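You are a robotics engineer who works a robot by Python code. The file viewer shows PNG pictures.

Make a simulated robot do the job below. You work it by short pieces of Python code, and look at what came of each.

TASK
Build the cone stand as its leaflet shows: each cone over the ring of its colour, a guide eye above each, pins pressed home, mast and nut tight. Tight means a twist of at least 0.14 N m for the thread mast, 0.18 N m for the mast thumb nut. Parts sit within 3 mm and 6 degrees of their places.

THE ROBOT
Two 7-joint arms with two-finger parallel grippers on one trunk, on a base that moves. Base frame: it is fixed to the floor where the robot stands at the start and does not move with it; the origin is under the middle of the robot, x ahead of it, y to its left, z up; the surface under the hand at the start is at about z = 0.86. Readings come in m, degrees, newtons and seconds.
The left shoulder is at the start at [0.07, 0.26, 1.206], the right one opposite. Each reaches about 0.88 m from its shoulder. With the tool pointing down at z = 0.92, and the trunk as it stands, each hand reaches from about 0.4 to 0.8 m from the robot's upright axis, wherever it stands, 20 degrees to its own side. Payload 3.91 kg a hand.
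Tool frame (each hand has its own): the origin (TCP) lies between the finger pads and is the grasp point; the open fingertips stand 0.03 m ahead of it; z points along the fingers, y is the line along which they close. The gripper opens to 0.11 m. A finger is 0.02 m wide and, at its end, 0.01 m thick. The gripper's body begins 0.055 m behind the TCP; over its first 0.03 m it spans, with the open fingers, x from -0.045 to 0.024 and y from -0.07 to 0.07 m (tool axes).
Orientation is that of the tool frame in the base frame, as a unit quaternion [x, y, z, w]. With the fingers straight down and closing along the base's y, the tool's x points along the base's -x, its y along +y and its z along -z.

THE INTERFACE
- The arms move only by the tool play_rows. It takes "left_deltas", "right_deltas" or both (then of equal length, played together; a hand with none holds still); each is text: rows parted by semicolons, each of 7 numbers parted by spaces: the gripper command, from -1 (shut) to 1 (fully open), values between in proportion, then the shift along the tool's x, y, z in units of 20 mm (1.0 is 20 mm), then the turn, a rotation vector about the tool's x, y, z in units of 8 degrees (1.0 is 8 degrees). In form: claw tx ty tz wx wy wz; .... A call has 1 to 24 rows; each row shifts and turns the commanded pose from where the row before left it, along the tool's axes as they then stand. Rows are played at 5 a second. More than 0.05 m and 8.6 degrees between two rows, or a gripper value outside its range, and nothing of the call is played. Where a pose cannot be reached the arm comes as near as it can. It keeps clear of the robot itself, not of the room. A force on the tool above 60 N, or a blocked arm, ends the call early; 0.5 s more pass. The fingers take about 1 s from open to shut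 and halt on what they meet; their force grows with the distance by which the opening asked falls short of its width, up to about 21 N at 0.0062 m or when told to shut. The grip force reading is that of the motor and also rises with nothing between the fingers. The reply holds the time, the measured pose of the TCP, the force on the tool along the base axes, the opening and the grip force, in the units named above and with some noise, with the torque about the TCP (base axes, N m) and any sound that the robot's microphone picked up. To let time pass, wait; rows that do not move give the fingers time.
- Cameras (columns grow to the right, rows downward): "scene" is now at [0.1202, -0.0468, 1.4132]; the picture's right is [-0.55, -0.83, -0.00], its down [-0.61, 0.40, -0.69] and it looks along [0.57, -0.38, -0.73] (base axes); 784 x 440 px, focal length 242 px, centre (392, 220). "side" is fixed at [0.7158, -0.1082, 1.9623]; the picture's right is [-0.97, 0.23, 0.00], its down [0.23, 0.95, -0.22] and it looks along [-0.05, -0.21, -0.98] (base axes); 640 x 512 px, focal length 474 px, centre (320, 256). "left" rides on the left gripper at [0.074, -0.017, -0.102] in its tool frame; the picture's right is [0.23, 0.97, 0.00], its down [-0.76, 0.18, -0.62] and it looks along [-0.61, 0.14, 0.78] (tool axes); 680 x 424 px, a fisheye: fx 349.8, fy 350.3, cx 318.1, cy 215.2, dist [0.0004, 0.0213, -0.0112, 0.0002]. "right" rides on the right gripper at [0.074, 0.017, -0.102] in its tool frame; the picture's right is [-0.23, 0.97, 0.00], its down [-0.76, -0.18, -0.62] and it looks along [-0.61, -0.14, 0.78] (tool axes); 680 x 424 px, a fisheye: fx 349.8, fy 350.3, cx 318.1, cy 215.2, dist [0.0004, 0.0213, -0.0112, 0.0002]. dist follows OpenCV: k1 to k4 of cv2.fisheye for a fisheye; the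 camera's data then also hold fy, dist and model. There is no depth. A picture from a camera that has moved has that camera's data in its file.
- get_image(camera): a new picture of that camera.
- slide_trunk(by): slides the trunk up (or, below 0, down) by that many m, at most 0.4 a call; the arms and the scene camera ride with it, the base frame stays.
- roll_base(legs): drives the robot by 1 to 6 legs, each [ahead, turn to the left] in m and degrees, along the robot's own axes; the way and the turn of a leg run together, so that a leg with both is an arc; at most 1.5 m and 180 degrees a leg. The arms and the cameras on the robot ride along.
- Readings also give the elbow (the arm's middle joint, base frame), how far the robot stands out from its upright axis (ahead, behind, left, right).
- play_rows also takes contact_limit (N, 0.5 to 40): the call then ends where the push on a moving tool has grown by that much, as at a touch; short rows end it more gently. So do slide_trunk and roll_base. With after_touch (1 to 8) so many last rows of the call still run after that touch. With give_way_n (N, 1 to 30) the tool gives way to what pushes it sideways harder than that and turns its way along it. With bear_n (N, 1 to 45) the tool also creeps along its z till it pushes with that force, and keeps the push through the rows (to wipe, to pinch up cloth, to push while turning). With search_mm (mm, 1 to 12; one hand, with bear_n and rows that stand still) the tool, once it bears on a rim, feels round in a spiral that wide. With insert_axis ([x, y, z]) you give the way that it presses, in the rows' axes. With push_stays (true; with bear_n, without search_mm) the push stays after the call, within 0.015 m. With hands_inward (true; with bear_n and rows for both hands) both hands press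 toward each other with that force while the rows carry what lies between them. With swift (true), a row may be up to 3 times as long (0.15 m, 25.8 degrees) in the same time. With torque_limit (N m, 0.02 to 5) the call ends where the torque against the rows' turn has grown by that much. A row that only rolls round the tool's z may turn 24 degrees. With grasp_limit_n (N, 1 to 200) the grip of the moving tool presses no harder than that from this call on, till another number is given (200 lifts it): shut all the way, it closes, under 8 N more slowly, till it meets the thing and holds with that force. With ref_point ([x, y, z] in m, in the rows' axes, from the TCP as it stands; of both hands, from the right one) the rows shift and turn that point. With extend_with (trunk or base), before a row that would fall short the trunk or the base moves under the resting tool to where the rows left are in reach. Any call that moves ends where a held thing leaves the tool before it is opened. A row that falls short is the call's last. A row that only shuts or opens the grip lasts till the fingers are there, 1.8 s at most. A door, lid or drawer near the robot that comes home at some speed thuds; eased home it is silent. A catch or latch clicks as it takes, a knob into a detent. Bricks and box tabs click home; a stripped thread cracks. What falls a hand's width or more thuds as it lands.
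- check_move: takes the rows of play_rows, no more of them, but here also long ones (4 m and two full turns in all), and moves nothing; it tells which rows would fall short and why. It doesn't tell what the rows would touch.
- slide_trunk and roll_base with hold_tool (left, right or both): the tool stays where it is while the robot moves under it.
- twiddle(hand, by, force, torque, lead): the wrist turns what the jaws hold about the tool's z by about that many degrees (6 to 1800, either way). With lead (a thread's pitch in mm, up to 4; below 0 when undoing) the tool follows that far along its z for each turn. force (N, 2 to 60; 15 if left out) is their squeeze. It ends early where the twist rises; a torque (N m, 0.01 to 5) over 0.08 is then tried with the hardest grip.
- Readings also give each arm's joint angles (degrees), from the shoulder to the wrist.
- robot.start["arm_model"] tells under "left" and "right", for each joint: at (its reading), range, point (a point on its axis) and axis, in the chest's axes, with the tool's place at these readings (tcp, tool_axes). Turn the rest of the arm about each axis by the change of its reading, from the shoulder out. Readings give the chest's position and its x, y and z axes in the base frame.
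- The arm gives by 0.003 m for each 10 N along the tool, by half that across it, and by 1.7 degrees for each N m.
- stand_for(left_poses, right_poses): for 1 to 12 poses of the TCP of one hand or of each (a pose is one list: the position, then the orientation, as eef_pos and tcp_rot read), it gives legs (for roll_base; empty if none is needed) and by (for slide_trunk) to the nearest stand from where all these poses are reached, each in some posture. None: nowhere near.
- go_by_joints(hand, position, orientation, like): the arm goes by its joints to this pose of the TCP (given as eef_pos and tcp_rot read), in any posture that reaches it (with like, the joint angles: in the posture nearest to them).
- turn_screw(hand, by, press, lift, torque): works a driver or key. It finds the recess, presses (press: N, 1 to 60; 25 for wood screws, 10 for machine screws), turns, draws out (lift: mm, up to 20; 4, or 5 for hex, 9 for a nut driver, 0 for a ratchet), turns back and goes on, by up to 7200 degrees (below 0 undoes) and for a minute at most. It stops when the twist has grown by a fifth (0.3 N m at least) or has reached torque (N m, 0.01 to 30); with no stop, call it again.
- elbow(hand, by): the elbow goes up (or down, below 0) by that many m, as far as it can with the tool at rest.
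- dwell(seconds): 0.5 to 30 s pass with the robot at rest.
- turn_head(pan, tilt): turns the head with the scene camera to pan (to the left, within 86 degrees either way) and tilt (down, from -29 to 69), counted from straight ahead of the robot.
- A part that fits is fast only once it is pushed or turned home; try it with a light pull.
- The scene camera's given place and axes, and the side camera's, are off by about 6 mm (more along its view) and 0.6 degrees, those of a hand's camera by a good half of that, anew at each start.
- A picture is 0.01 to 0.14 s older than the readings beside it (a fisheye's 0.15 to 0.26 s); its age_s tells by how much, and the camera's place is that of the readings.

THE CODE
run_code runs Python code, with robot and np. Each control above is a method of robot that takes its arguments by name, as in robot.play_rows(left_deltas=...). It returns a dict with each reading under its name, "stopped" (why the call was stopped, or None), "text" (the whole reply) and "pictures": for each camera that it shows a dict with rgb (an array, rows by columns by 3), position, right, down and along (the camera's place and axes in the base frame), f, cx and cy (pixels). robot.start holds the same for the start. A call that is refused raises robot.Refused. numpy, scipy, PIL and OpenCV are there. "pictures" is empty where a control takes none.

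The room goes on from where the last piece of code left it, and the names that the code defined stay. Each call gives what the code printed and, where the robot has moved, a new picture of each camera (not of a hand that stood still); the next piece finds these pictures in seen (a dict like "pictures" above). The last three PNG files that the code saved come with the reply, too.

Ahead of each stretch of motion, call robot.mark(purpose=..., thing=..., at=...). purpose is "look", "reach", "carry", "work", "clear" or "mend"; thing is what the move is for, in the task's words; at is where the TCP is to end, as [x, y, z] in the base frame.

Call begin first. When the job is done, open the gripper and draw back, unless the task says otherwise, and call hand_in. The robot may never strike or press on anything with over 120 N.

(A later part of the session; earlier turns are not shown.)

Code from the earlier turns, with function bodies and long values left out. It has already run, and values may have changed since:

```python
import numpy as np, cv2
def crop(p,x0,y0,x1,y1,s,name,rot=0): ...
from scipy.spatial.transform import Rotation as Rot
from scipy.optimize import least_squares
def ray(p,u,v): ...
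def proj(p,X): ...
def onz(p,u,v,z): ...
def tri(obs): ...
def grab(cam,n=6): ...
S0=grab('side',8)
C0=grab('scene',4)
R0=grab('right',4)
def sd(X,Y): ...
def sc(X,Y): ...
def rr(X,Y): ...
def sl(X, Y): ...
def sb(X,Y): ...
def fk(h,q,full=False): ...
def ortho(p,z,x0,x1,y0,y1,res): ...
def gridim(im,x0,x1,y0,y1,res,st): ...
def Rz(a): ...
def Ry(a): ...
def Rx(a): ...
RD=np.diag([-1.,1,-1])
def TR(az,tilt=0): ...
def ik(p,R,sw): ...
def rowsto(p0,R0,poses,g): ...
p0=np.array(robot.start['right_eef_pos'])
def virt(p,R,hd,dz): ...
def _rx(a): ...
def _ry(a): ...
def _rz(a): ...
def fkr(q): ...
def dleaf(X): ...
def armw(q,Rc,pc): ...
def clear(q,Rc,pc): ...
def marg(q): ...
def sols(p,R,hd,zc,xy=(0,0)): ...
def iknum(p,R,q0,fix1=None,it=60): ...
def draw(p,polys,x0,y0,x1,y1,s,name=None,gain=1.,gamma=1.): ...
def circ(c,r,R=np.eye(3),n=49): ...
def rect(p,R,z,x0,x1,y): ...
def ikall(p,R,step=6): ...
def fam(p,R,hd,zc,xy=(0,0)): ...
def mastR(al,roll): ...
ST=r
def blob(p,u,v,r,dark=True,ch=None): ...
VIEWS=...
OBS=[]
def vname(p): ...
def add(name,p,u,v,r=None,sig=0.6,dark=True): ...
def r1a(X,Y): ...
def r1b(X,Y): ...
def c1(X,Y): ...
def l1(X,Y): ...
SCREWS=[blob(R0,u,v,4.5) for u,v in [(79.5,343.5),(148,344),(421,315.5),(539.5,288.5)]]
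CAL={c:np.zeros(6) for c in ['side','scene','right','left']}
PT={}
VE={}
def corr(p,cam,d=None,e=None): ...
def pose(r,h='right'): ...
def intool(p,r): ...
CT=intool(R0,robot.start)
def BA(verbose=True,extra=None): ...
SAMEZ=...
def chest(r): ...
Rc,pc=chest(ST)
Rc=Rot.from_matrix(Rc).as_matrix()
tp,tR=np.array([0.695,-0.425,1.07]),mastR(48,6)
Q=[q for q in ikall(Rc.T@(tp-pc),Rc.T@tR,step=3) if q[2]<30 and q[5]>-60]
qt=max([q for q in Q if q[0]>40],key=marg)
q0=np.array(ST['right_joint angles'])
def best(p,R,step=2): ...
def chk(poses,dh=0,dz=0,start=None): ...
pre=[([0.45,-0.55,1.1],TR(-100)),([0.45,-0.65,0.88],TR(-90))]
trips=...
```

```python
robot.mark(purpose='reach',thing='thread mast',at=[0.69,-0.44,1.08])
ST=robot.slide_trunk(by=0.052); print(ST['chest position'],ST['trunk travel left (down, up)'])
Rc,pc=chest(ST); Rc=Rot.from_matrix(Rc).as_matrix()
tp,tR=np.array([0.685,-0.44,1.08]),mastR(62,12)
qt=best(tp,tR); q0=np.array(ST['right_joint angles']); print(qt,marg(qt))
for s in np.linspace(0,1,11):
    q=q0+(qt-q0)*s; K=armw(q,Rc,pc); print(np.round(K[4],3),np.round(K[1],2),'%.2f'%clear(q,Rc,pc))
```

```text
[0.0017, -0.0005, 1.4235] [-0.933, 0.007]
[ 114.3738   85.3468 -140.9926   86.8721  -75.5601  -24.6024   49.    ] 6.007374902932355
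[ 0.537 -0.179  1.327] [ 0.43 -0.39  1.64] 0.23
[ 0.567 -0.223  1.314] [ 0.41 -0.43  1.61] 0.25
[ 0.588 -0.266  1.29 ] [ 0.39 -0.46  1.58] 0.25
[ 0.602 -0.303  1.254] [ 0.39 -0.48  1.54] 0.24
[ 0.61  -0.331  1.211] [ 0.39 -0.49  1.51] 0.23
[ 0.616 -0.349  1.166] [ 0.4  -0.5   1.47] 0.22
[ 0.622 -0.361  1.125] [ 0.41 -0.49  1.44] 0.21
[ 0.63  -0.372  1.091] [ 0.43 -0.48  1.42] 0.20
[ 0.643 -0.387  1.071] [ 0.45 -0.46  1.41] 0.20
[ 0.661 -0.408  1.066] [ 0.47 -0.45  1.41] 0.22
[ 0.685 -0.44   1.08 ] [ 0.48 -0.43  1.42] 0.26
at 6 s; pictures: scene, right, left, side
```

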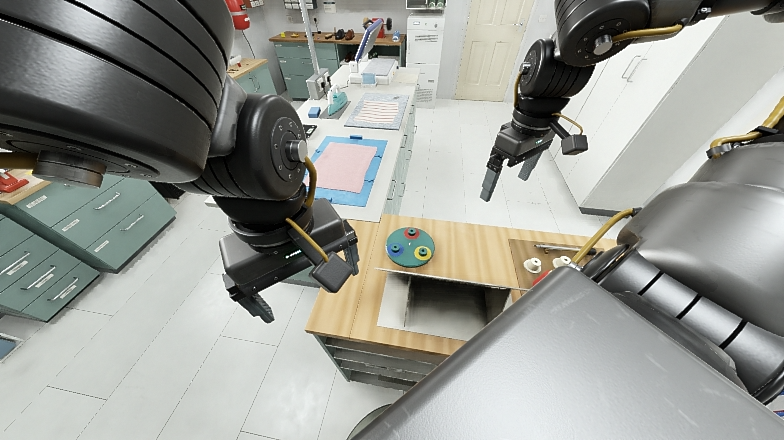

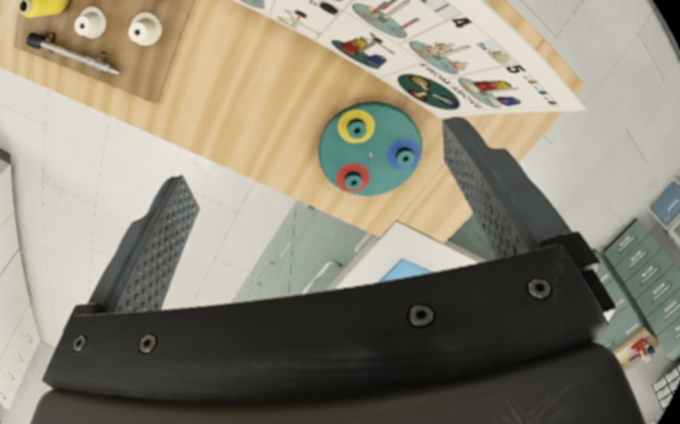

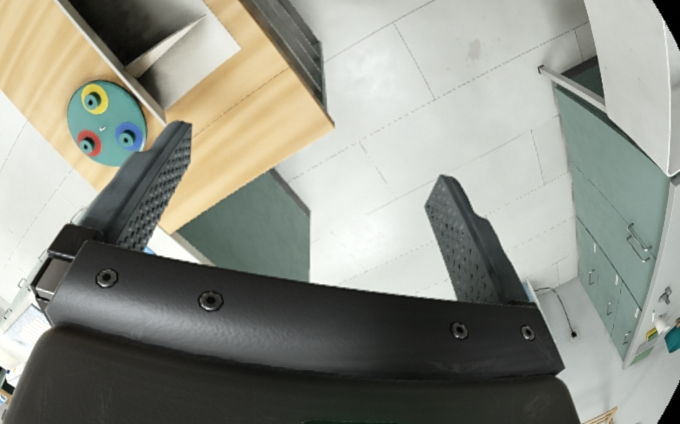

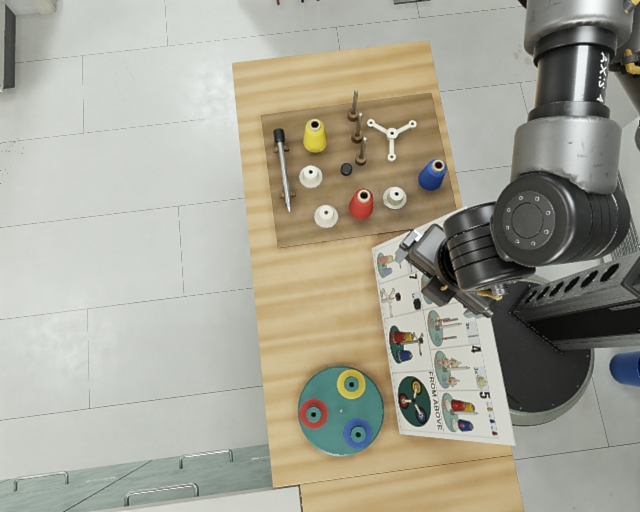

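```python
tp,tR=np.array([0.70,-0.47,1.035]),mastR(62,12)
qt=best(tp,tR); print(qt,marg(qt))
ok=True
for s in np.linspace(0,1,11):
    q=q0+(qt-q0)*s; K=armw(q,Rc,pc); ok&=clear(q,Rc,pc)>0.15 and K[4][2]>1.0
print(ok)
if ok and marg(qt)>10:
    robot.mark(purpose='reach',thing='thread mast',at=tp.tolist())
    ST=robot.go_by_joints(hand='right',position=tp.tolist(),orientation=Rot.from_matrix(tR).as_quat().tolist(),like=qt.tolist()); print(ST['text'])
    R2=grab('right',4); VIEWS['R2']=('right',R2)
    draw(corr(R2,'right'),[PT[k] for k in PT],150,0,600,320,3,'a.png')
```

```text
[  81.0326   83.8036 -115.2491   76.1164  -64.7475  -22.3904   41.    ] 19.252474434353687
True
time_s: 10.3
left_eef_pos: [0.2793, 0.1514, 1.3442]
left_tcp_rot: [-0.316, 0.949, 0.001, 0.0]
left_wrist_force: [-0.3, 0.0, -0.7]
left_torque: [0.0, 0.01, 0.0]
left_opening: 0.1102
left_grip_force: 0.1
left_joint angles: [132.2, -5.4, -92.6, 117.4, -61.9, 33.3, -139.6]
left_elbow: [0.1654, 0.3657, 1.6727]
right_eef_pos: [0.6997, -0.4704, 1.034]
right_tcp_rot: [-0.63, 0.732, -0.237, -0.107]
right_wrist_force: [-0.7, -0.6, 0.2]
right_torque: [-0.02, 0.03, 0.0]
right_opening: 0.1101
right_grip_force: 0.1
right_joint angles: [72.8, 84.1, -105.5, 75.5, -65.5, -23.1, 40.0]
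right_elbow: [0.485, -0.4261, 1.3964]
trunk travel left (down, up): [-0.933, 0.007]
robot x, y, heading: [-0.0022, -0.002, 36.7]
stands out: [0.43, 0.284, 0.323, 0.859]
chest position: [0.001, -0.0009, 1.4233]
chest axes: [[0.8004, 0.5995, -0.0002], [-0.5995, 0.8004, 0.0003], [0.0003, -0.0001, 1.0]]
head pan, tilt: [-33.5, 46.6]
at 10 s; pictures: scene, right, side, a.png
```

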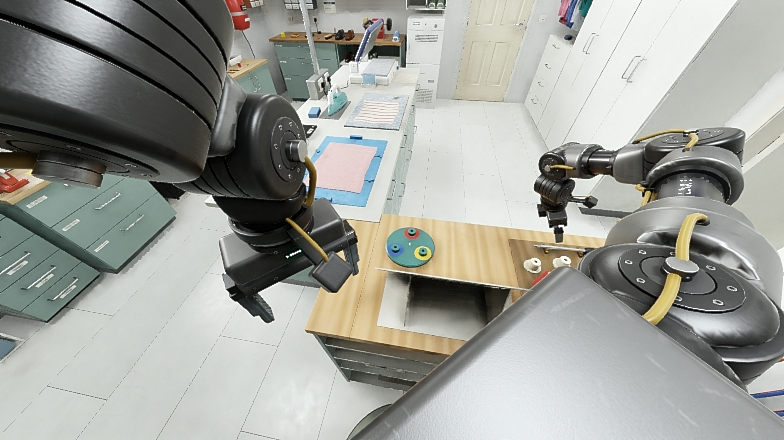

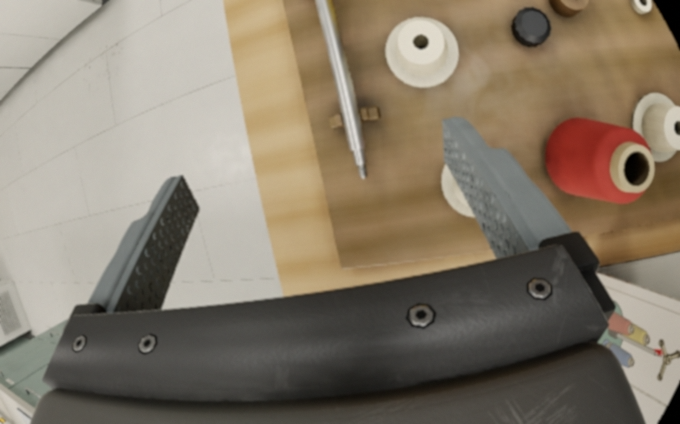

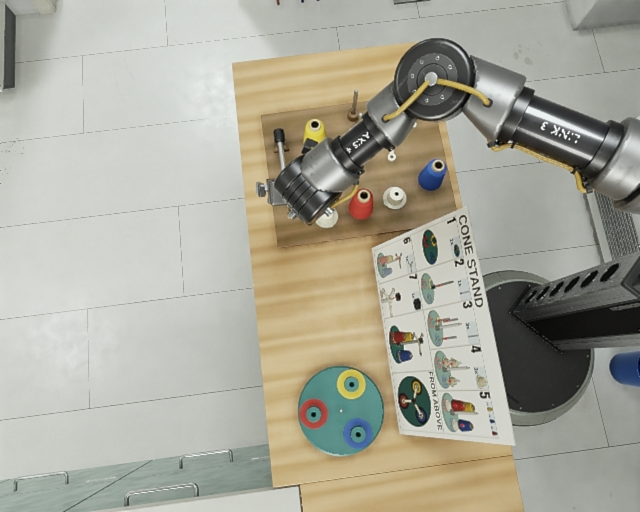

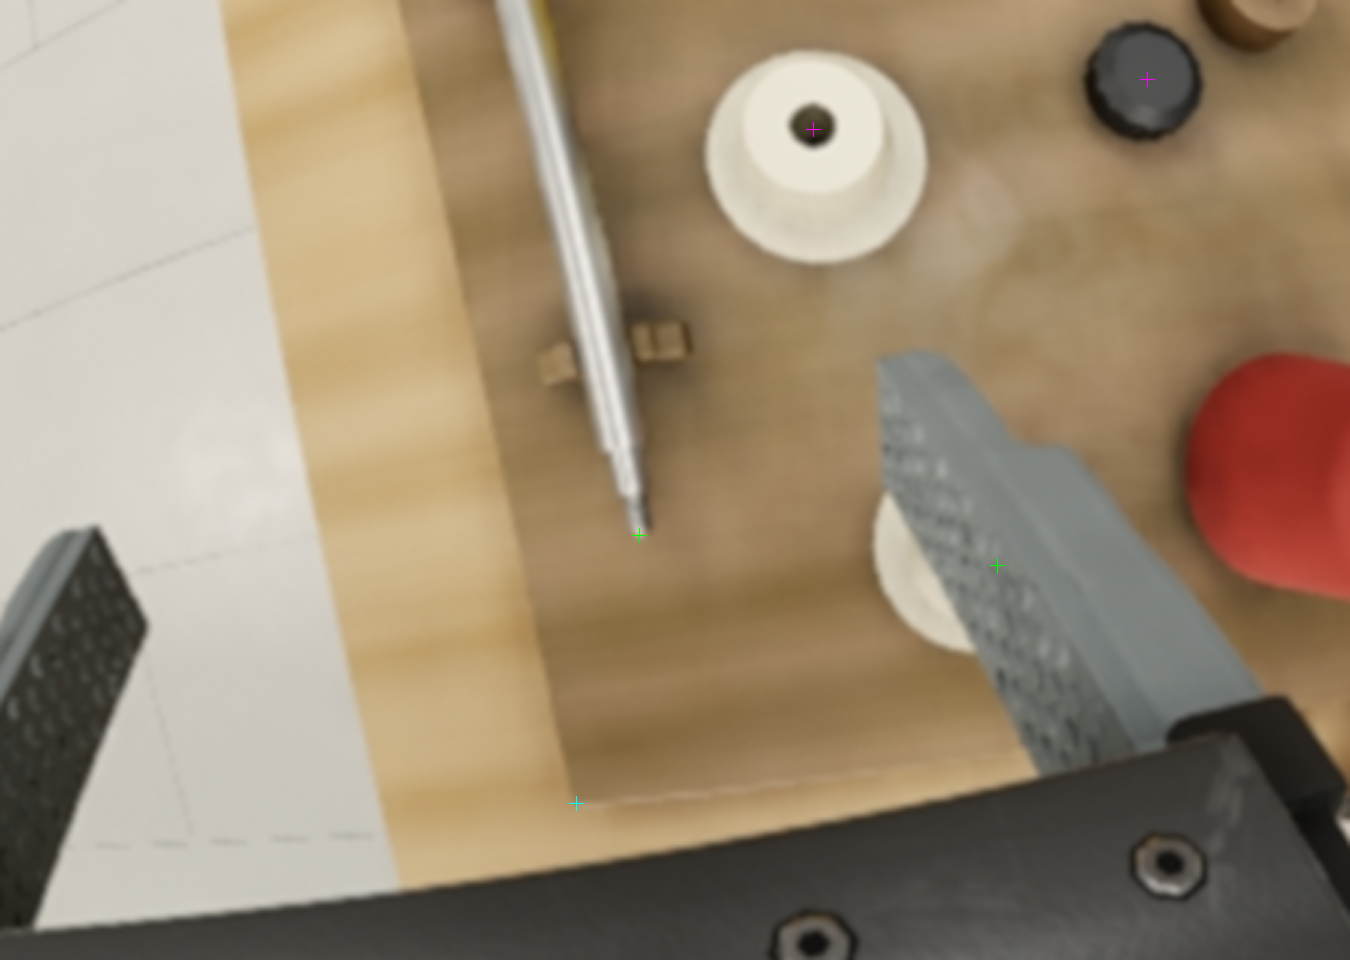

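```python
def r2(X,Y): return (R2,150+X/3,Y/3)
add('holdB',*r2(812,124),12); add('nut',*r2(1145,75),sig=0.8); add('masttip',*r2(641,535),sig=0.7); add('matc2',*r2(575,803),sig=1); add('red_top',R2,637,169,sig=1.5); add('eye1',R2,643,1,sig=2)
add('mastsh',*r2(622,447),sig=1); add('mastsh',S0,260+(500-220)/10,115+875/10,sig=0.8); add('mastsh',*r1b(643,542),sig=1)
add('rest',*r2(613,353),sig=1.5); add('rest',*sd(189,573),sig=1); 
SAMEZ+=[('masttip','mastsh')]
BA()
def CV(p,cam='right'):
    k=[k for k,(c,q) in VIEWS.items() if q is p]
    return corr(p,VIEWS[k[0]][0],e=VE.get(k[0])) if k else corr(p,cam)
vd=PT['masttip']-PT['mastneck']; vd[2]=0; print(np.linalg.norm(vd)); vd/=np.linalg.norm(vd); print(vd)
Rm=np.stack([np.cross(vd,[0,0,1]),[0,0,1],vd],1)
def models():
    t=PT['masttip']
    M=[circ(t-vd*s,r,Rm) for s,r in [(0,.002),(.012,.003),(.024,.006),(.18,.006),(.18,.012),(.21,.012)]]
    for k in 'ABC': M+=[circ(PT['hold'+k]-[0,0,d],r) for d,r in [(0,.0045),(0,.016),(.034,.027)]]
    for k in ['red','blue','yel']: M+=[circ(PT[k+'_top']-[0,0,d],r) for d,r in [(0,.0135),(.015,.022),(.088,.029)]]
    M+=[circ(PT['nut']-[0,0,d],.014) for d in (0,.016)]
    return M
draw(CV(R2),models(),300,0,680,220,4,'a.png')
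draw(CV(R0),models(),140,50,440,310,4,'b.png')
draw(CV(C0),models(),390,140,510,250,9,'c.png')
```

```text
screws [-0.1 -0.1  0.1 -0.2  0.1  0.2 -0.   0.1] [ 0.0248 -0.0708  0.0257  0.0469]
cost 6.056110068036367
side [-0.8 -1.1 -0.8] [ 0.22 -0.15 -0.13] +- [3.3 3.  2.5] [0.15 0.17 0.13]
scene [-0.4  0.1  1. ] [-0.18 -0.03  0.3 ] +- [2.4 2.4 2.6] [0.17 0.18 0.17]
right [ 3.9  0.2 -0.2] [ 0.12 -0.12  0.03] +- [0.8 1.2 2.5] [0.14 0.12 0.08]
left [ 1.1 -0.1 -0.9] [-0.    0.07  0.02] +- [2.  1.9 3.1] [0.18 0.18 0.19]
blue_top [ 0.3593 -0.4695  0.9689] [1.1 0.9 2.7]
eye1 [ 0.4337 -0.5489  0.8818] [1.2 1.1 3. ]
eye2 [ 0.3602 -0.6223  0.8818] [1.2 1.3 3. ]
holdA [ 0.454  -0.4449  0.9084] [1.2 0.9 2.9]
holdB [ 0.6383 -0.545   0.9084] [1.2 1.2 2.9]
holdC [ 0.6257 -0.4386  0.9084] [1.3 1.  2.9]
hub [ 0.418  -0.6065  0.8881] [1.3 1.3 3.1]
leafTR [0.4345 0.095  1.1308] [1.7 1.7 3.3]
mastneck [ 0.6925 -0.6436  0.8946] [2.6 3.2 3.5]
mastsh [ 0.7063 -0.487   0.8946] [1.5 1.2 3.5]
masttip [ 0.7081 -0.4644  0.8946] [1.5 1.1 3.5]
matc1 [ 0.2876 -0.6999  0.8719] [2.  2.6 3.4]
matc2 [ 0.7535 -0.3923  0.8719] [1.7 1.2 3.4]
nut [ 0.5507 -0.5423  0.8879] [1.4 1.3 3.4]
pin1top [ 0.5099 -0.559   0.9925] [1.9 2.1 3. ]
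pin2top [ 0.5042 -0.6184  0.9925] [1.8 1.7 3. ]
red_top [ 0.5403 -0.4388  0.9689] [1.2 1.  2.7]
rest [ 0.7032 -0.5105  0.8864] [2.1 1.9 8.7]
sB [0.6736 0.0542 0.8958] [1.6 1.1 3.6]
sR [ 0.7569 -0.0072  0.8958] [1.8 1.  3.6]
sY [ 0.6621 -0.0486  0.8958] [1.5 0.9 3.6]
stud [ 0.6975 -0.0005  0.8935] [1.6 0.9 3.8]
yel_top [ 0.6072 -0.631   0.9689] [1.4 1.5 2.7]
0.1798222028530281
[0.0863 0.9963 0.    ]
at 10 s; pictures: a.png, b.png, c.png
```

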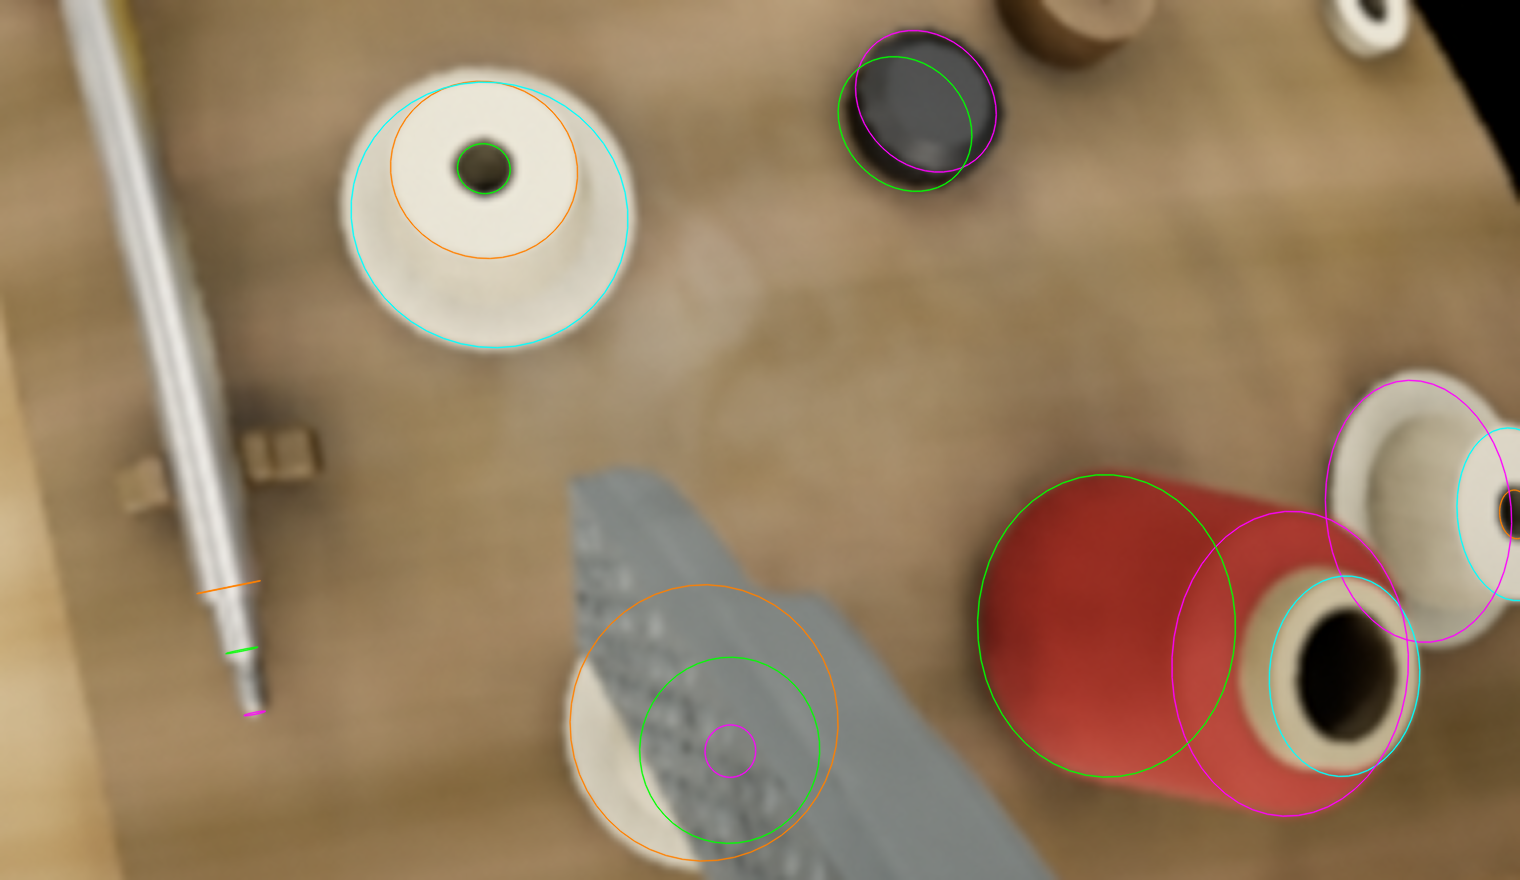

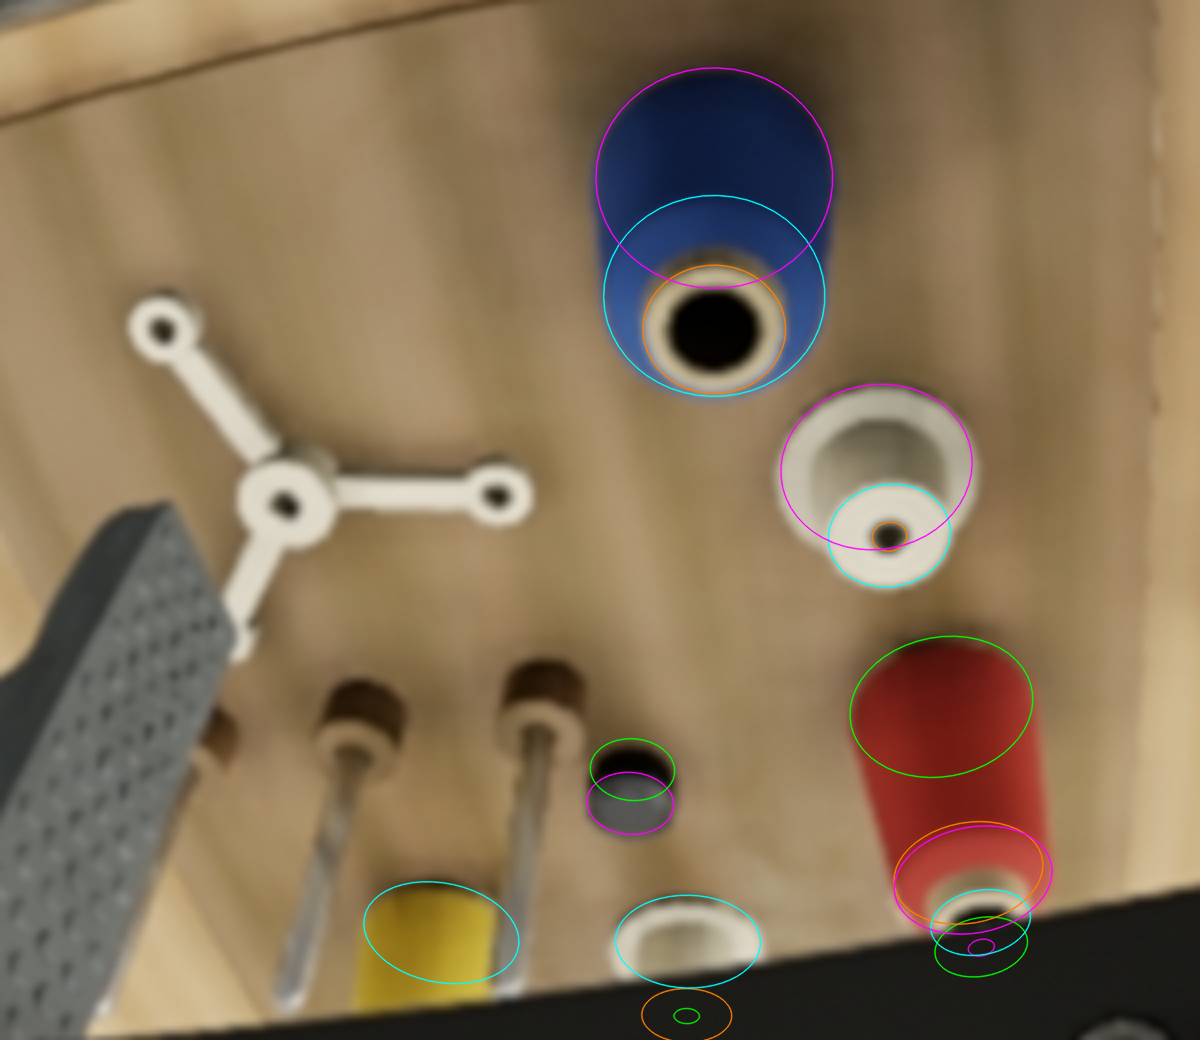

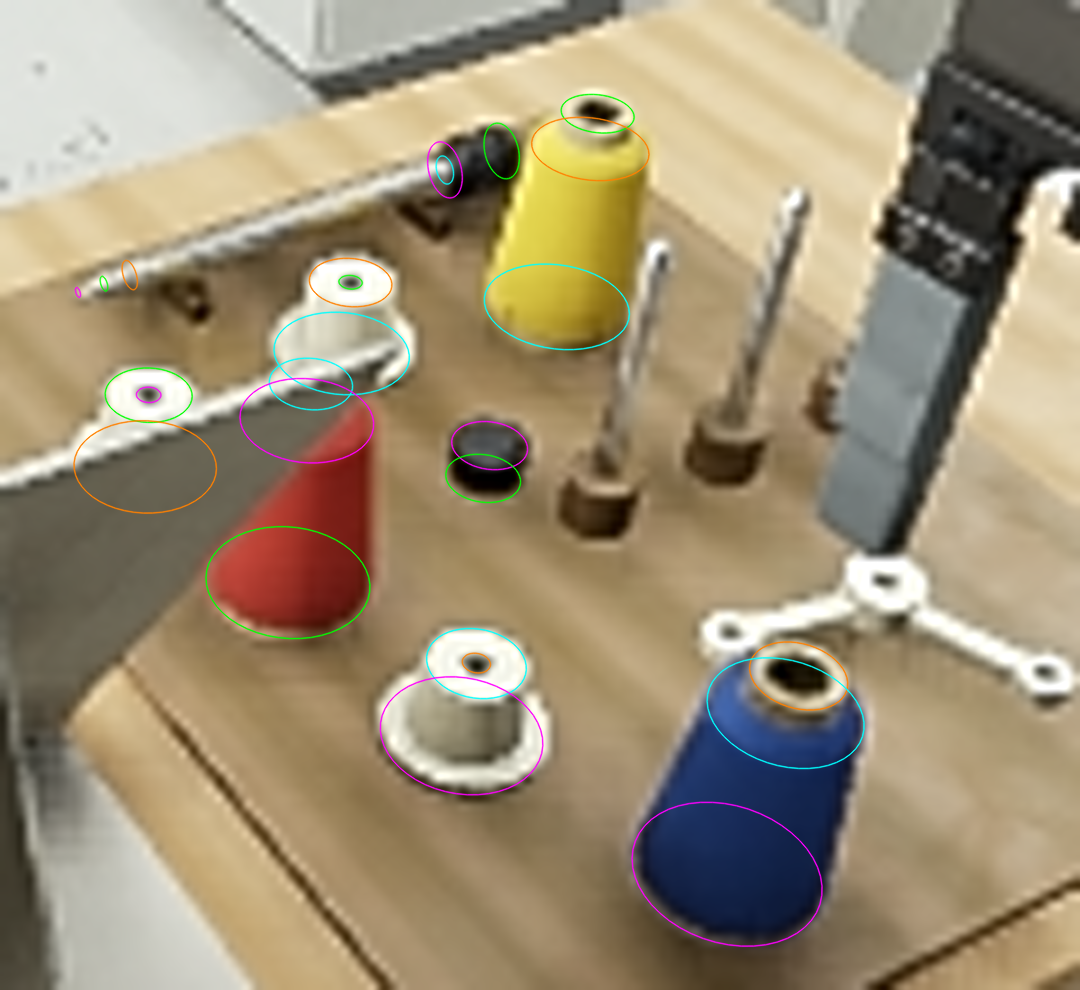

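```python
from scipy.spatial.transform import Slerp
from scipy.interpolate import BSpline
MC=Rot.from_matrix(np.array([[-0.2278,0.9737,0],[-0.7611,-0.178,-0.6237],[-0.6073,-0.1421,0.7817]]).T).as_matrix(); PC=np.array([0.0735,0.0172,-0.102])
def campose(p):
    R=Rot.from_matrix(np.stack([p['right'],p['down'],p['along']],1)).as_matrix()@MC.T; return np.array(p['position'])-R@PC,R
def ang(A,B): return np.round(Rot.from_matrix(A@B.T).as_rotvec(degrees=True),2)
a,b=campose(R2); print(a-tp,ang(b,tR),pose(ST)[0]-tp,ang(pose(ST)[1],tR)); print(campose(R0)[0]-p0,ang(campose(R0)[1],RD))
def G(w): return float(np.clip(w/0.055-1,-1,1))
def path(start,wps,vmax=0.04,wmax=7.5,blend=0.04,ease=True):
    """poses along a polyline with rounded corners, eased at both ends"""
    K=[start]+[(np.array(p,float),R) for p,R in wps]
    L=np.array([max(np.linalg.norm(b[0]-a[0])/vmax,np.linalg.norm(ang(b[1],a[1]))/wmax,1e-3) for a,b in zip(K,K[1:])]); T=np.r_[0,np.cumsum(L)]
    P=np.array([k[0] for k in K]); sl_=Slerp(T,Rot.from_matrix([k[1] for k in K]))
    lin=lambda t:(np.array([np.interp(t,T,P[:,i]) for i in range(3)]),sl_(min(max(t,0),T[-1])).as_matrix())
    def at(t):
        for i in range(1,len(K)-1):
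            b=min(blend/vmax,L[i-1]/2,L[i]/2)
            if abs(t-T[i])<b:
                s=(t-T[i]+b)/(2*b); w=np.array([(1-s)**2,2*s*(1-s),s*s]); C=[lin(T[i]-b),lin(T[i]),lin(T[i]+b)]
                return w@np.array([c[0] for c in C]),Rot.from_matrix([c[1] for c in C]).mean(w).as_matrix()
        return lin(t)
    n=int(np.ceil(T[-1]))
    while True:
        w=np.ones(n)
        if ease and n>=2: w[-1]=0.45
        if ease and n>=3: w[0]=0.5
        if ease and n>=6: w[-2]=0.8
        if w.sum()>=T[-1]: break
        n+=1
    return [at(t) for t in np.cumsum(w)/w.sum()*T[-1]]
def here():
    return campose(robot.get_image(camera='right')['pictures']['right'])
def report(r,tgt=None):
    global ST,Rc,pc
    ST=r; Rc,pc=chest(r); Rc=Rot.from_matrix(Rc).as_matrix(); q=np.array(r['right_joint angles']); p,R=here()
    std=set(robot.start.keys())
    print('t',r['time_s'],'stop:',r['stopped'],{k:v for k,v in r.items() if k not in std})
    print('  tcp',p,'' if tgt is None else 'err mm %s deg %s'%(np.round((p-tgt[0])*1e3,1),ang(R,tgt[1])),'F',r['right_wrist_force'],'T',r['right_torque'],'open',r['right_opening'],'grip',r['right_grip_force'])
    print('  q',q.round().astype(int).tolist(),'leaf %.3f'%clear(q,Rc,pc),'chest z',pc[2])
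GR=1.0
def play(poses,g=None,start=None,check=True,**kw):
    global GR,CMD
    p,R=start or here(); g=GR if g is None else g
    assert len(poses)<=24,len(poses)
    rows=rowsto(p,R,poses,g)
    if check:
        t=robot.check_move(right_deltas=rows)['text']
        if 'every row' not in t: raise RuntimeError(t)
    r=robot.play_rows(right_deltas=rows,**kw); GR=g[-1] if hasattr(g,'__len__') else g; CMD=poses[-1]
    report(r,poses[-1]); return r
def move(wps,g=None,vmax=0.04,wmax=7.5,blend=0.04,ease=True,start=None,**kw):
    s=start or here(); return play(path(s,wps,vmax,wmax,blend,ease),g,s,**kw)
vdir=vd.copy(); azm=np.degrees(np.arctan2(-vd[1],-vd[0])); print(azm)
def mastR(al,roll): return Rot.from_rotvec(-vdir*np.radians(roll)).as_matrix()@TR(azm,90-al)
AL=42
for roll in [0,4,8]:
    Rg=mastR(AL,roll); pg=PT['masttip']-vd*0.072-Rg[:,2]*0.018
    q=best(pg,Rg); print(roll,pg,q.round(),marg(q),clear(q,Rc,pc))
    print(chk([(pg+[0,0,0.05],Rg),(pg,Rg),(pg+[0,0,0.04],Rg),([0.73,-0.35,1.02],mastR(60,10)),([0.71,-0.2,1.08],TR(-90,0)),([0.697,-0.05,1.1],TR(-60,-42)),([0.697,0,1.04],TR(-40,-42)),([0.697,0,1.04],TR(-100,-42)),([0.697,0,1.04],TR(-155,-42)),([0.697,0,1.04],TR(0))]))
```

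```text
[ 0.     -0.0013 -0.0021] [ 0.06 -0.12 -0.14] [-0.0003 -0.0004 -0.001 ] [ 0.22 -0.27 -0.08]
[-0.0001 -0.0009 -0.0001] [ 0.   -0.01 -0.01]
-94.9525397966851
0 [ 0.703  -0.5228  0.9066] [ 21.  53. -18.  27. -36. -66. -33.] 25.248557724256838 0.12024709205295589
every row is in reach
4 [ 0.7022 -0.5227  0.9066] [ 21.  55. -25.  30. -42. -61. -19.] 27.807723675362425 0.12603319288054338
every row is in reach
8 [ 0.7013 -0.5227  0.9065] [ 20.  57. -33.  33. -46. -57.  -7.] 31.302504381241114 0.13120108712783587
every row is in reach
at 10 s; pictures: scene, side
```

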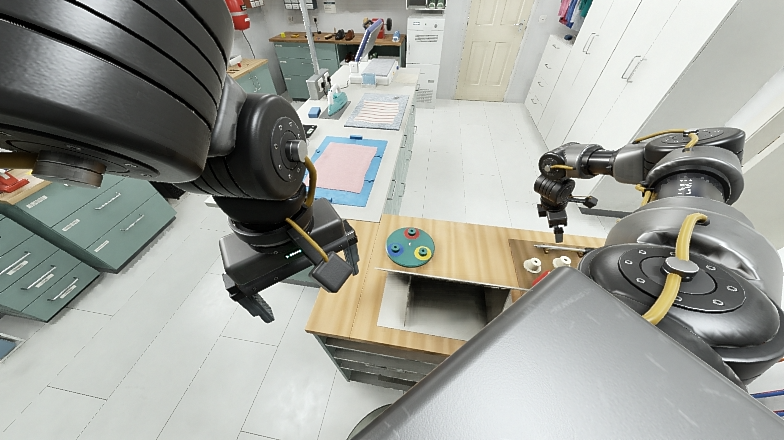

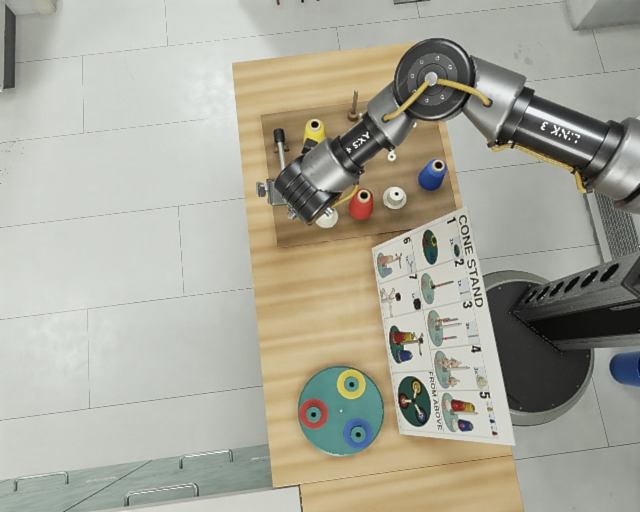

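```python
def here():
    a,A=campose(robot.get_image(camera='right')['pictures']['right']); b,B=pose(ST)
    return (a+b)/2,Rot.from_matrix([A,B]).mean([0.7,0.3]).as_matrix()
def snap(name,n=4):
    p=grab('right',n); t,R=here(); M=R@MC; p['position']=t+R@PC; p['right'],p['down'],p['along']=M.T; p['tcp']=(t,R); VIEWS[name]=('right',p); return p
CT['position']=PC.copy(); CT['right'],CT['down'],CT['along']=MC.T
Rg=mastR(AL,4); pg=PT['masttip']-vd*0.072-Rg[:,2]*0.018
robot.mark(purpose='reach',thing='thread mast',at=pg.tolist())
move([(pg+[0,0.012,0.045],Rg)],g=G(0.034),start=(tp,tR))
R3=snap('R3'); draw(CV(R3),models(),200,0,620,300,3.5,'a.png');
```

```text
t 11.6 stop: None {"right joints allow a turn about the tool's z of": [150.0, -220.0]}
  tcp [ 0.7032 -0.5093  0.952 ] err mm [1.1 1.4 0.4] deg [ 0.3   0.13 -0.24] F [0.4, 0.3, -0.2] T [0.02, 0.02, -0.01] open 0.0346 grip 0.0
  q [58, 59, -119, 38, -63, -13, 38] leaf 0.203 chest z 1.4238
at 12 s; pictures: scene, right, side, a.png
```

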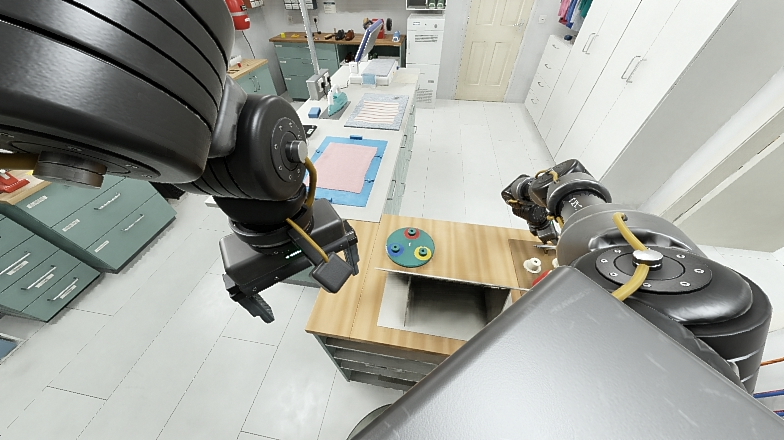

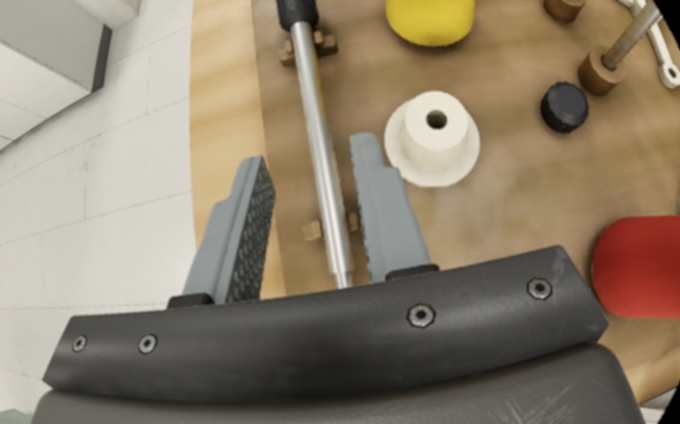

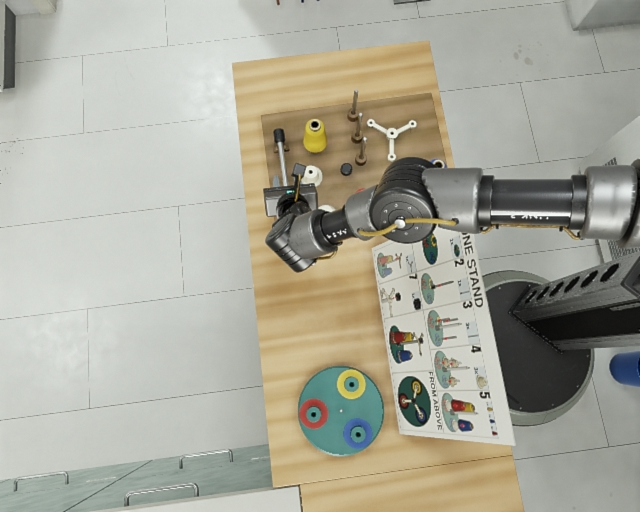

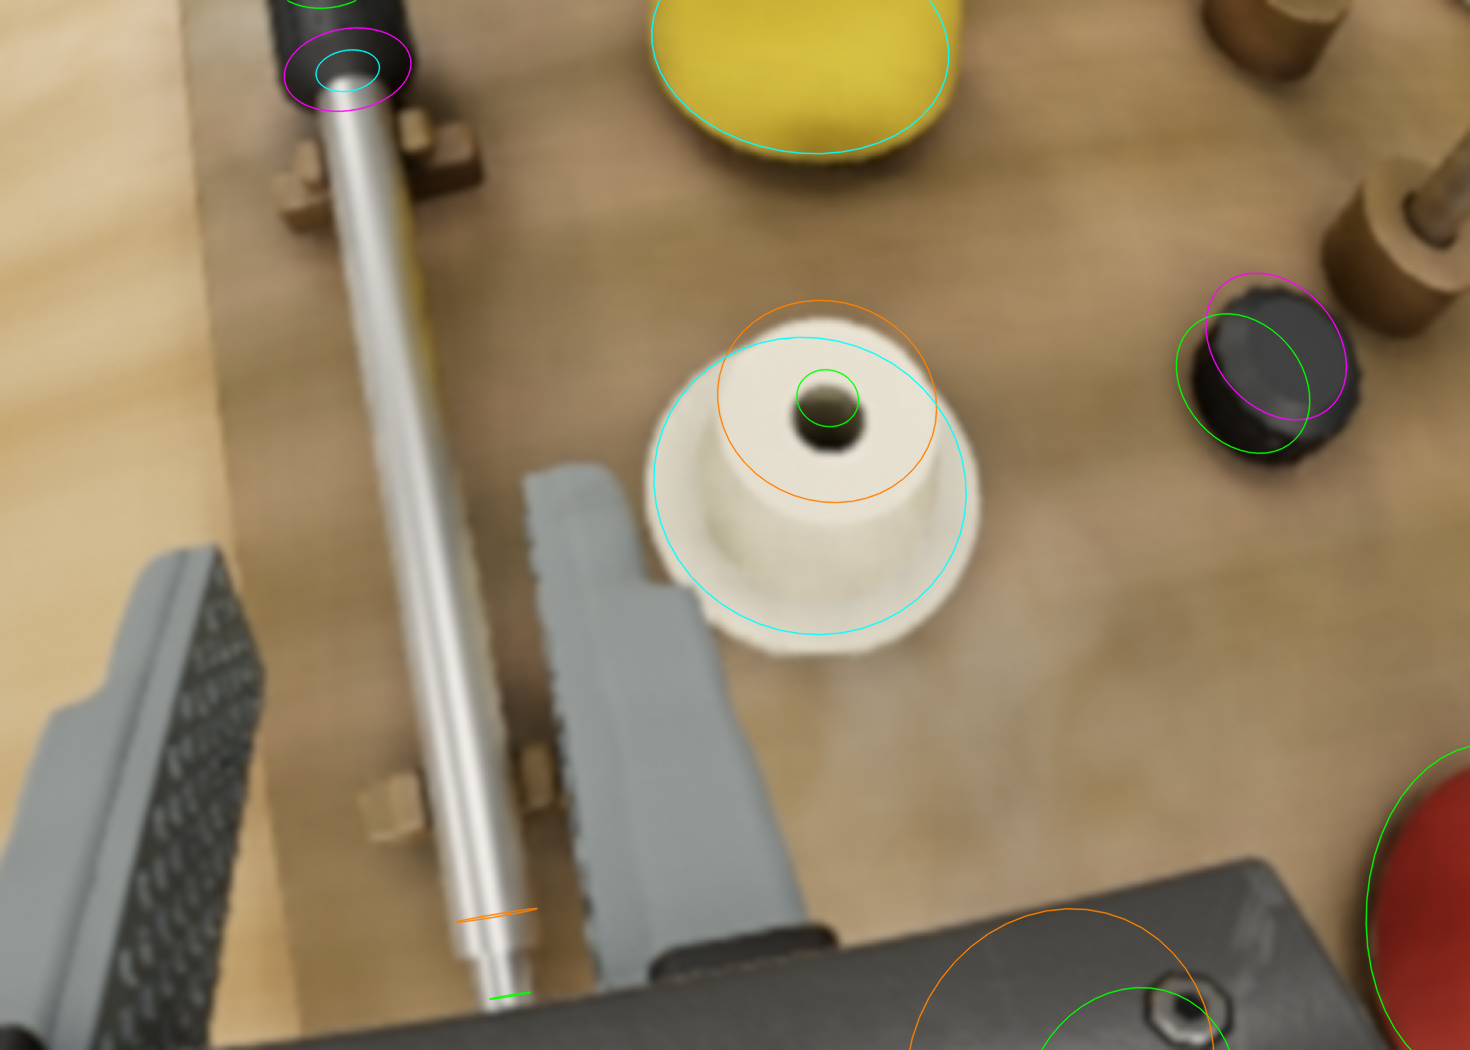

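```python
def r3(X,Y): return (R3,200+X/3.5,Y/3.5)
add('holdB',*r3(828,418),14); add('nut',*r3(1288,357),sig=1.2); add('mastsh',*r3(496,951),sig=0.8); add('mastneck',*r3(349,94),sig=1.2); add('eye1',R3,669.5,73,sig=1.0)
OBS[:]=[o for o in OBS if o[0]!='rest']
FING=[(1,-.05505,150+97/3,527/3),(-1,-.05505,150+149/3,628/3),(1,.05505,150+878/3,359/3),(1,-.0173,200+218/3.5,545/3.5),(-1,-.0173,200+264/3.5,668/3.5),(1,.0173,200+524/3.5,477/3.5)]
def BA(verbose=True,extra=None):
    names=sorted({o[0] for o in OBS if sum(a[0]==o[0] for a in OBS)>1}); cams=list(CAL); vs=sorted({o[1] for o in OBS})
    for n in names:
        if n not in PT: PT[n]=tri([(VIEWS[o[1]][1],o[2],o[3]) for o in OBS if o[0]==n])[0]
    x0=np.r_[np.concatenate([CAL[c] for c in cams]),np.concatenate([VE.get(v,np.zeros(6)) for v in vs]),np.concatenate([PT[n] for n in names]),[0.024,-0.07,0.026,0.047,0.01,0.03,0.]]
    by={v:[o for o in OBS if o[1]==v and o[0] in names] for v in vs}
    def un(x):
        C=dict(zip(cams,x[:24].reshape(-1,6)));E=dict(zip(vs,x[24:24+6*len(vs)].reshape(-1,6)));P=dict(zip(names,x[24+6*len(vs):-7].reshape(-1,3)));return C,E,P,x[-7:]
    def res(x,rep=False):
        C,E,P,s=un(x);o=[]
        for v in vs:
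            cam,p=VIEWS[v]
            o.append(E[v]/np.array([5e-4]*3+[0.0012]*3)*(10 if cam=='side' else 1))
            if not by[v]: continue
            q=corr(p,cam,C[cam],E[v]); d=np.atleast_2d(proj(q,[P[a[0]] for a in by[v]]))-np.array([a[2:4] for a in by[v]])
            o.append((d/np.array([[a[4]] for a in by[v]])).ravel())
            if rep:
                for a,e in zip(by[v],d):
                    if np.linalg.norm(e)>2.2*a[4]: print('  resid',a[:2],np.round(e,1))
                if np.abs(o[-2]).max()>2: print('  view',v,np.round(o[-2],1))
        for c in cams: o.append(C[c]/(np.array([.004,.004,.007,.007,.007,.007])*(1 if c in('side','scene') else 0.58)))
        q=corr(CT,'right',C['right']); d=proj(q,[[s[0],y,s[1]] for y in(-s[3],-s[2],s[2],s[3])])-np.array(SCREWS)
        d2=proj(q,[[f[0]*s[4],f[1]+np.sign(f[1])*s[6],s[5]] for f in FING])-np.array([f[2:] for f in FING])
        if rep: print('screws',np.round(d,1).ravel(),'fingers',np.round(d2,1).ravel(),s)
        o.append(d.ravel()/0.6); o.append(d2.ravel()/1.0); o.append([(s[0]-0.024)/0.002,(s[5]-0.03)/0.003,s[6]/0.0005])
        if all(k in P for k in('sY','sR','sB','stud')):
            c=(P['sY']+P['sR']+P['sB'])/3
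            o.append((P['stud']-c)[:2]/1e-4); o.append((Rz(120)@(P['sY']-c)-(P['sR']-c))/1e-4); o.append([(P['sY'][2]-c[2])/1e-4])
        for a,b in SAMEZ:
            if a in P and b in P: o.append([(P[a][2]-P[b][2])/2e-4])
        if extra: o.append(extra(C,P))
        return np.concatenate(o)
    S=least_squares(res,x0,x_scale=1e-3,loss='soft_l1',f_scale=2.); C,E,P,s=un(S.x); CAL.update(C);VE.update(E);PT.update(P)
    sd_=np.sqrt(np.diag(np.linalg.inv(S.jac.T@S.jac))); sC,sE,sP,_=un(sd_)
    res(S.x,True); print('cost',S.cost)
    for c in cams[:3]: print(c,np.round(C[c][:3]*1e3,1),np.round(np.degrees(C[c][3:]),2),'+-',np.round(sC[c][:3]*1e3,1),np.round(np.degrees(sC[c][3:]),2))
    print('right cam offset in tool',np.round(MC@C['right'][:3]*1e3,1))
    for n in names:
        if verbose is True or (verbose and n in verbose): print(n,P[n],np.round(sP[n]*1e3,1))
BA()
vd=PT['mastsh']-PT['mastneck']; vd[2]=0; print(np.linalg.norm(vd)); vd/=np.linalg.norm(vd); print(vd)
draw(CV(R3),models(),200,0,620,300,3.5,'a.png');
```

```text
screws [-0.1  0.   0.1 -0.1  0.1  0.1 -0.1 -0. ] fingers [ 0.2 -0.5 -0.2 -1.1 -0.2  0.5  0.1 -0.4  0.4  1.3  0.   0.4] [ 0.0231 -0.0653  0.0252  0.0459  0.0094  0.0282  0.0007]
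cost 15.453230874311284
side [-2.1 -0.5  3.8] [ 0.16 -0.21 -0.16] +- [3.2 3.  2.1] [0.15 0.17 0.12]
scene [-0.7  1.8  6. ] [-0.27 -0.06  0.3 ] +- [2.4 2.3 2.2] [0.16 0.18 0.17]
right [ 3.2 -1.4  6.4] [ 0.2  -0.09  0.04] +- [0.3 0.8 1.2] [0.13 0.11 0.07]
right cam offset in tool [-3.6  2.4  5.9]
blue_top [ 0.3616 -0.4703  0.9623] [0.7 0.6 1.5]
eye1 [ 0.4361 -0.5498  0.8747] [0.8 0.8 1.7]
eye2 [ 0.3625 -0.6233  0.8747] [0.8 1.  1.7]
holdA [ 0.4564 -0.4457  0.9015] [0.8 0.7 1.6]
holdB [ 0.6407 -0.5457  0.9015] [0.5 0.9 1.6]
holdC [ 0.6282 -0.439   0.9015] [0.7 0.9 1.6]
hub [ 0.4204 -0.6075  0.881 ] [0.9 1.1 1.9]
leafTR [0.4366 0.0949 1.1254] [1.5 1.8 2.7]
mastneck [ 0.6952 -0.6433  0.8873] [1.  2.3 2.4]
mastsh [ 0.7091 -0.4872  0.8873] [0.8 0.9 2.4]
masttip [ 0.7107 -0.4649  0.8873] [0.9 0.9 2.4]
matc1 [ 0.2899 -0.7011  0.8647] [1.8 2.5 2.5]
matc2 [ 0.7563 -0.3926  0.8647] [1.2 1.1 2.5]
nut [ 0.553  -0.5427  0.8829] [1.1 1.  2.3]
pin1top [ 0.5123 -0.5599  0.9857] [1.7 2.  2. ]
pin2top [ 0.5066 -0.6193  0.9857] [1.5 1.5 2. ]
red_top [ 0.5426 -0.4393  0.9623] [0.8 0.8 1.5]
sB [0.6759 0.0547 0.8889] [1.3 1.1 2.6]
sR [ 0.7593 -0.0069  0.8889] [1.4 1.  2.6]
sY [ 0.6643 -0.0484  0.8889] [1.2 0.9 2.6]
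stud [ 0.6998 -0.0002  0.8866] [1.3 1.  2.8]
yel_top [ 0.6098 -0.6318  0.9623] [0.9 1.2 1.5]
0.15671978427620226
[0.0888 0.9961 0.    ]
at 12 s; pictures: a.png
```

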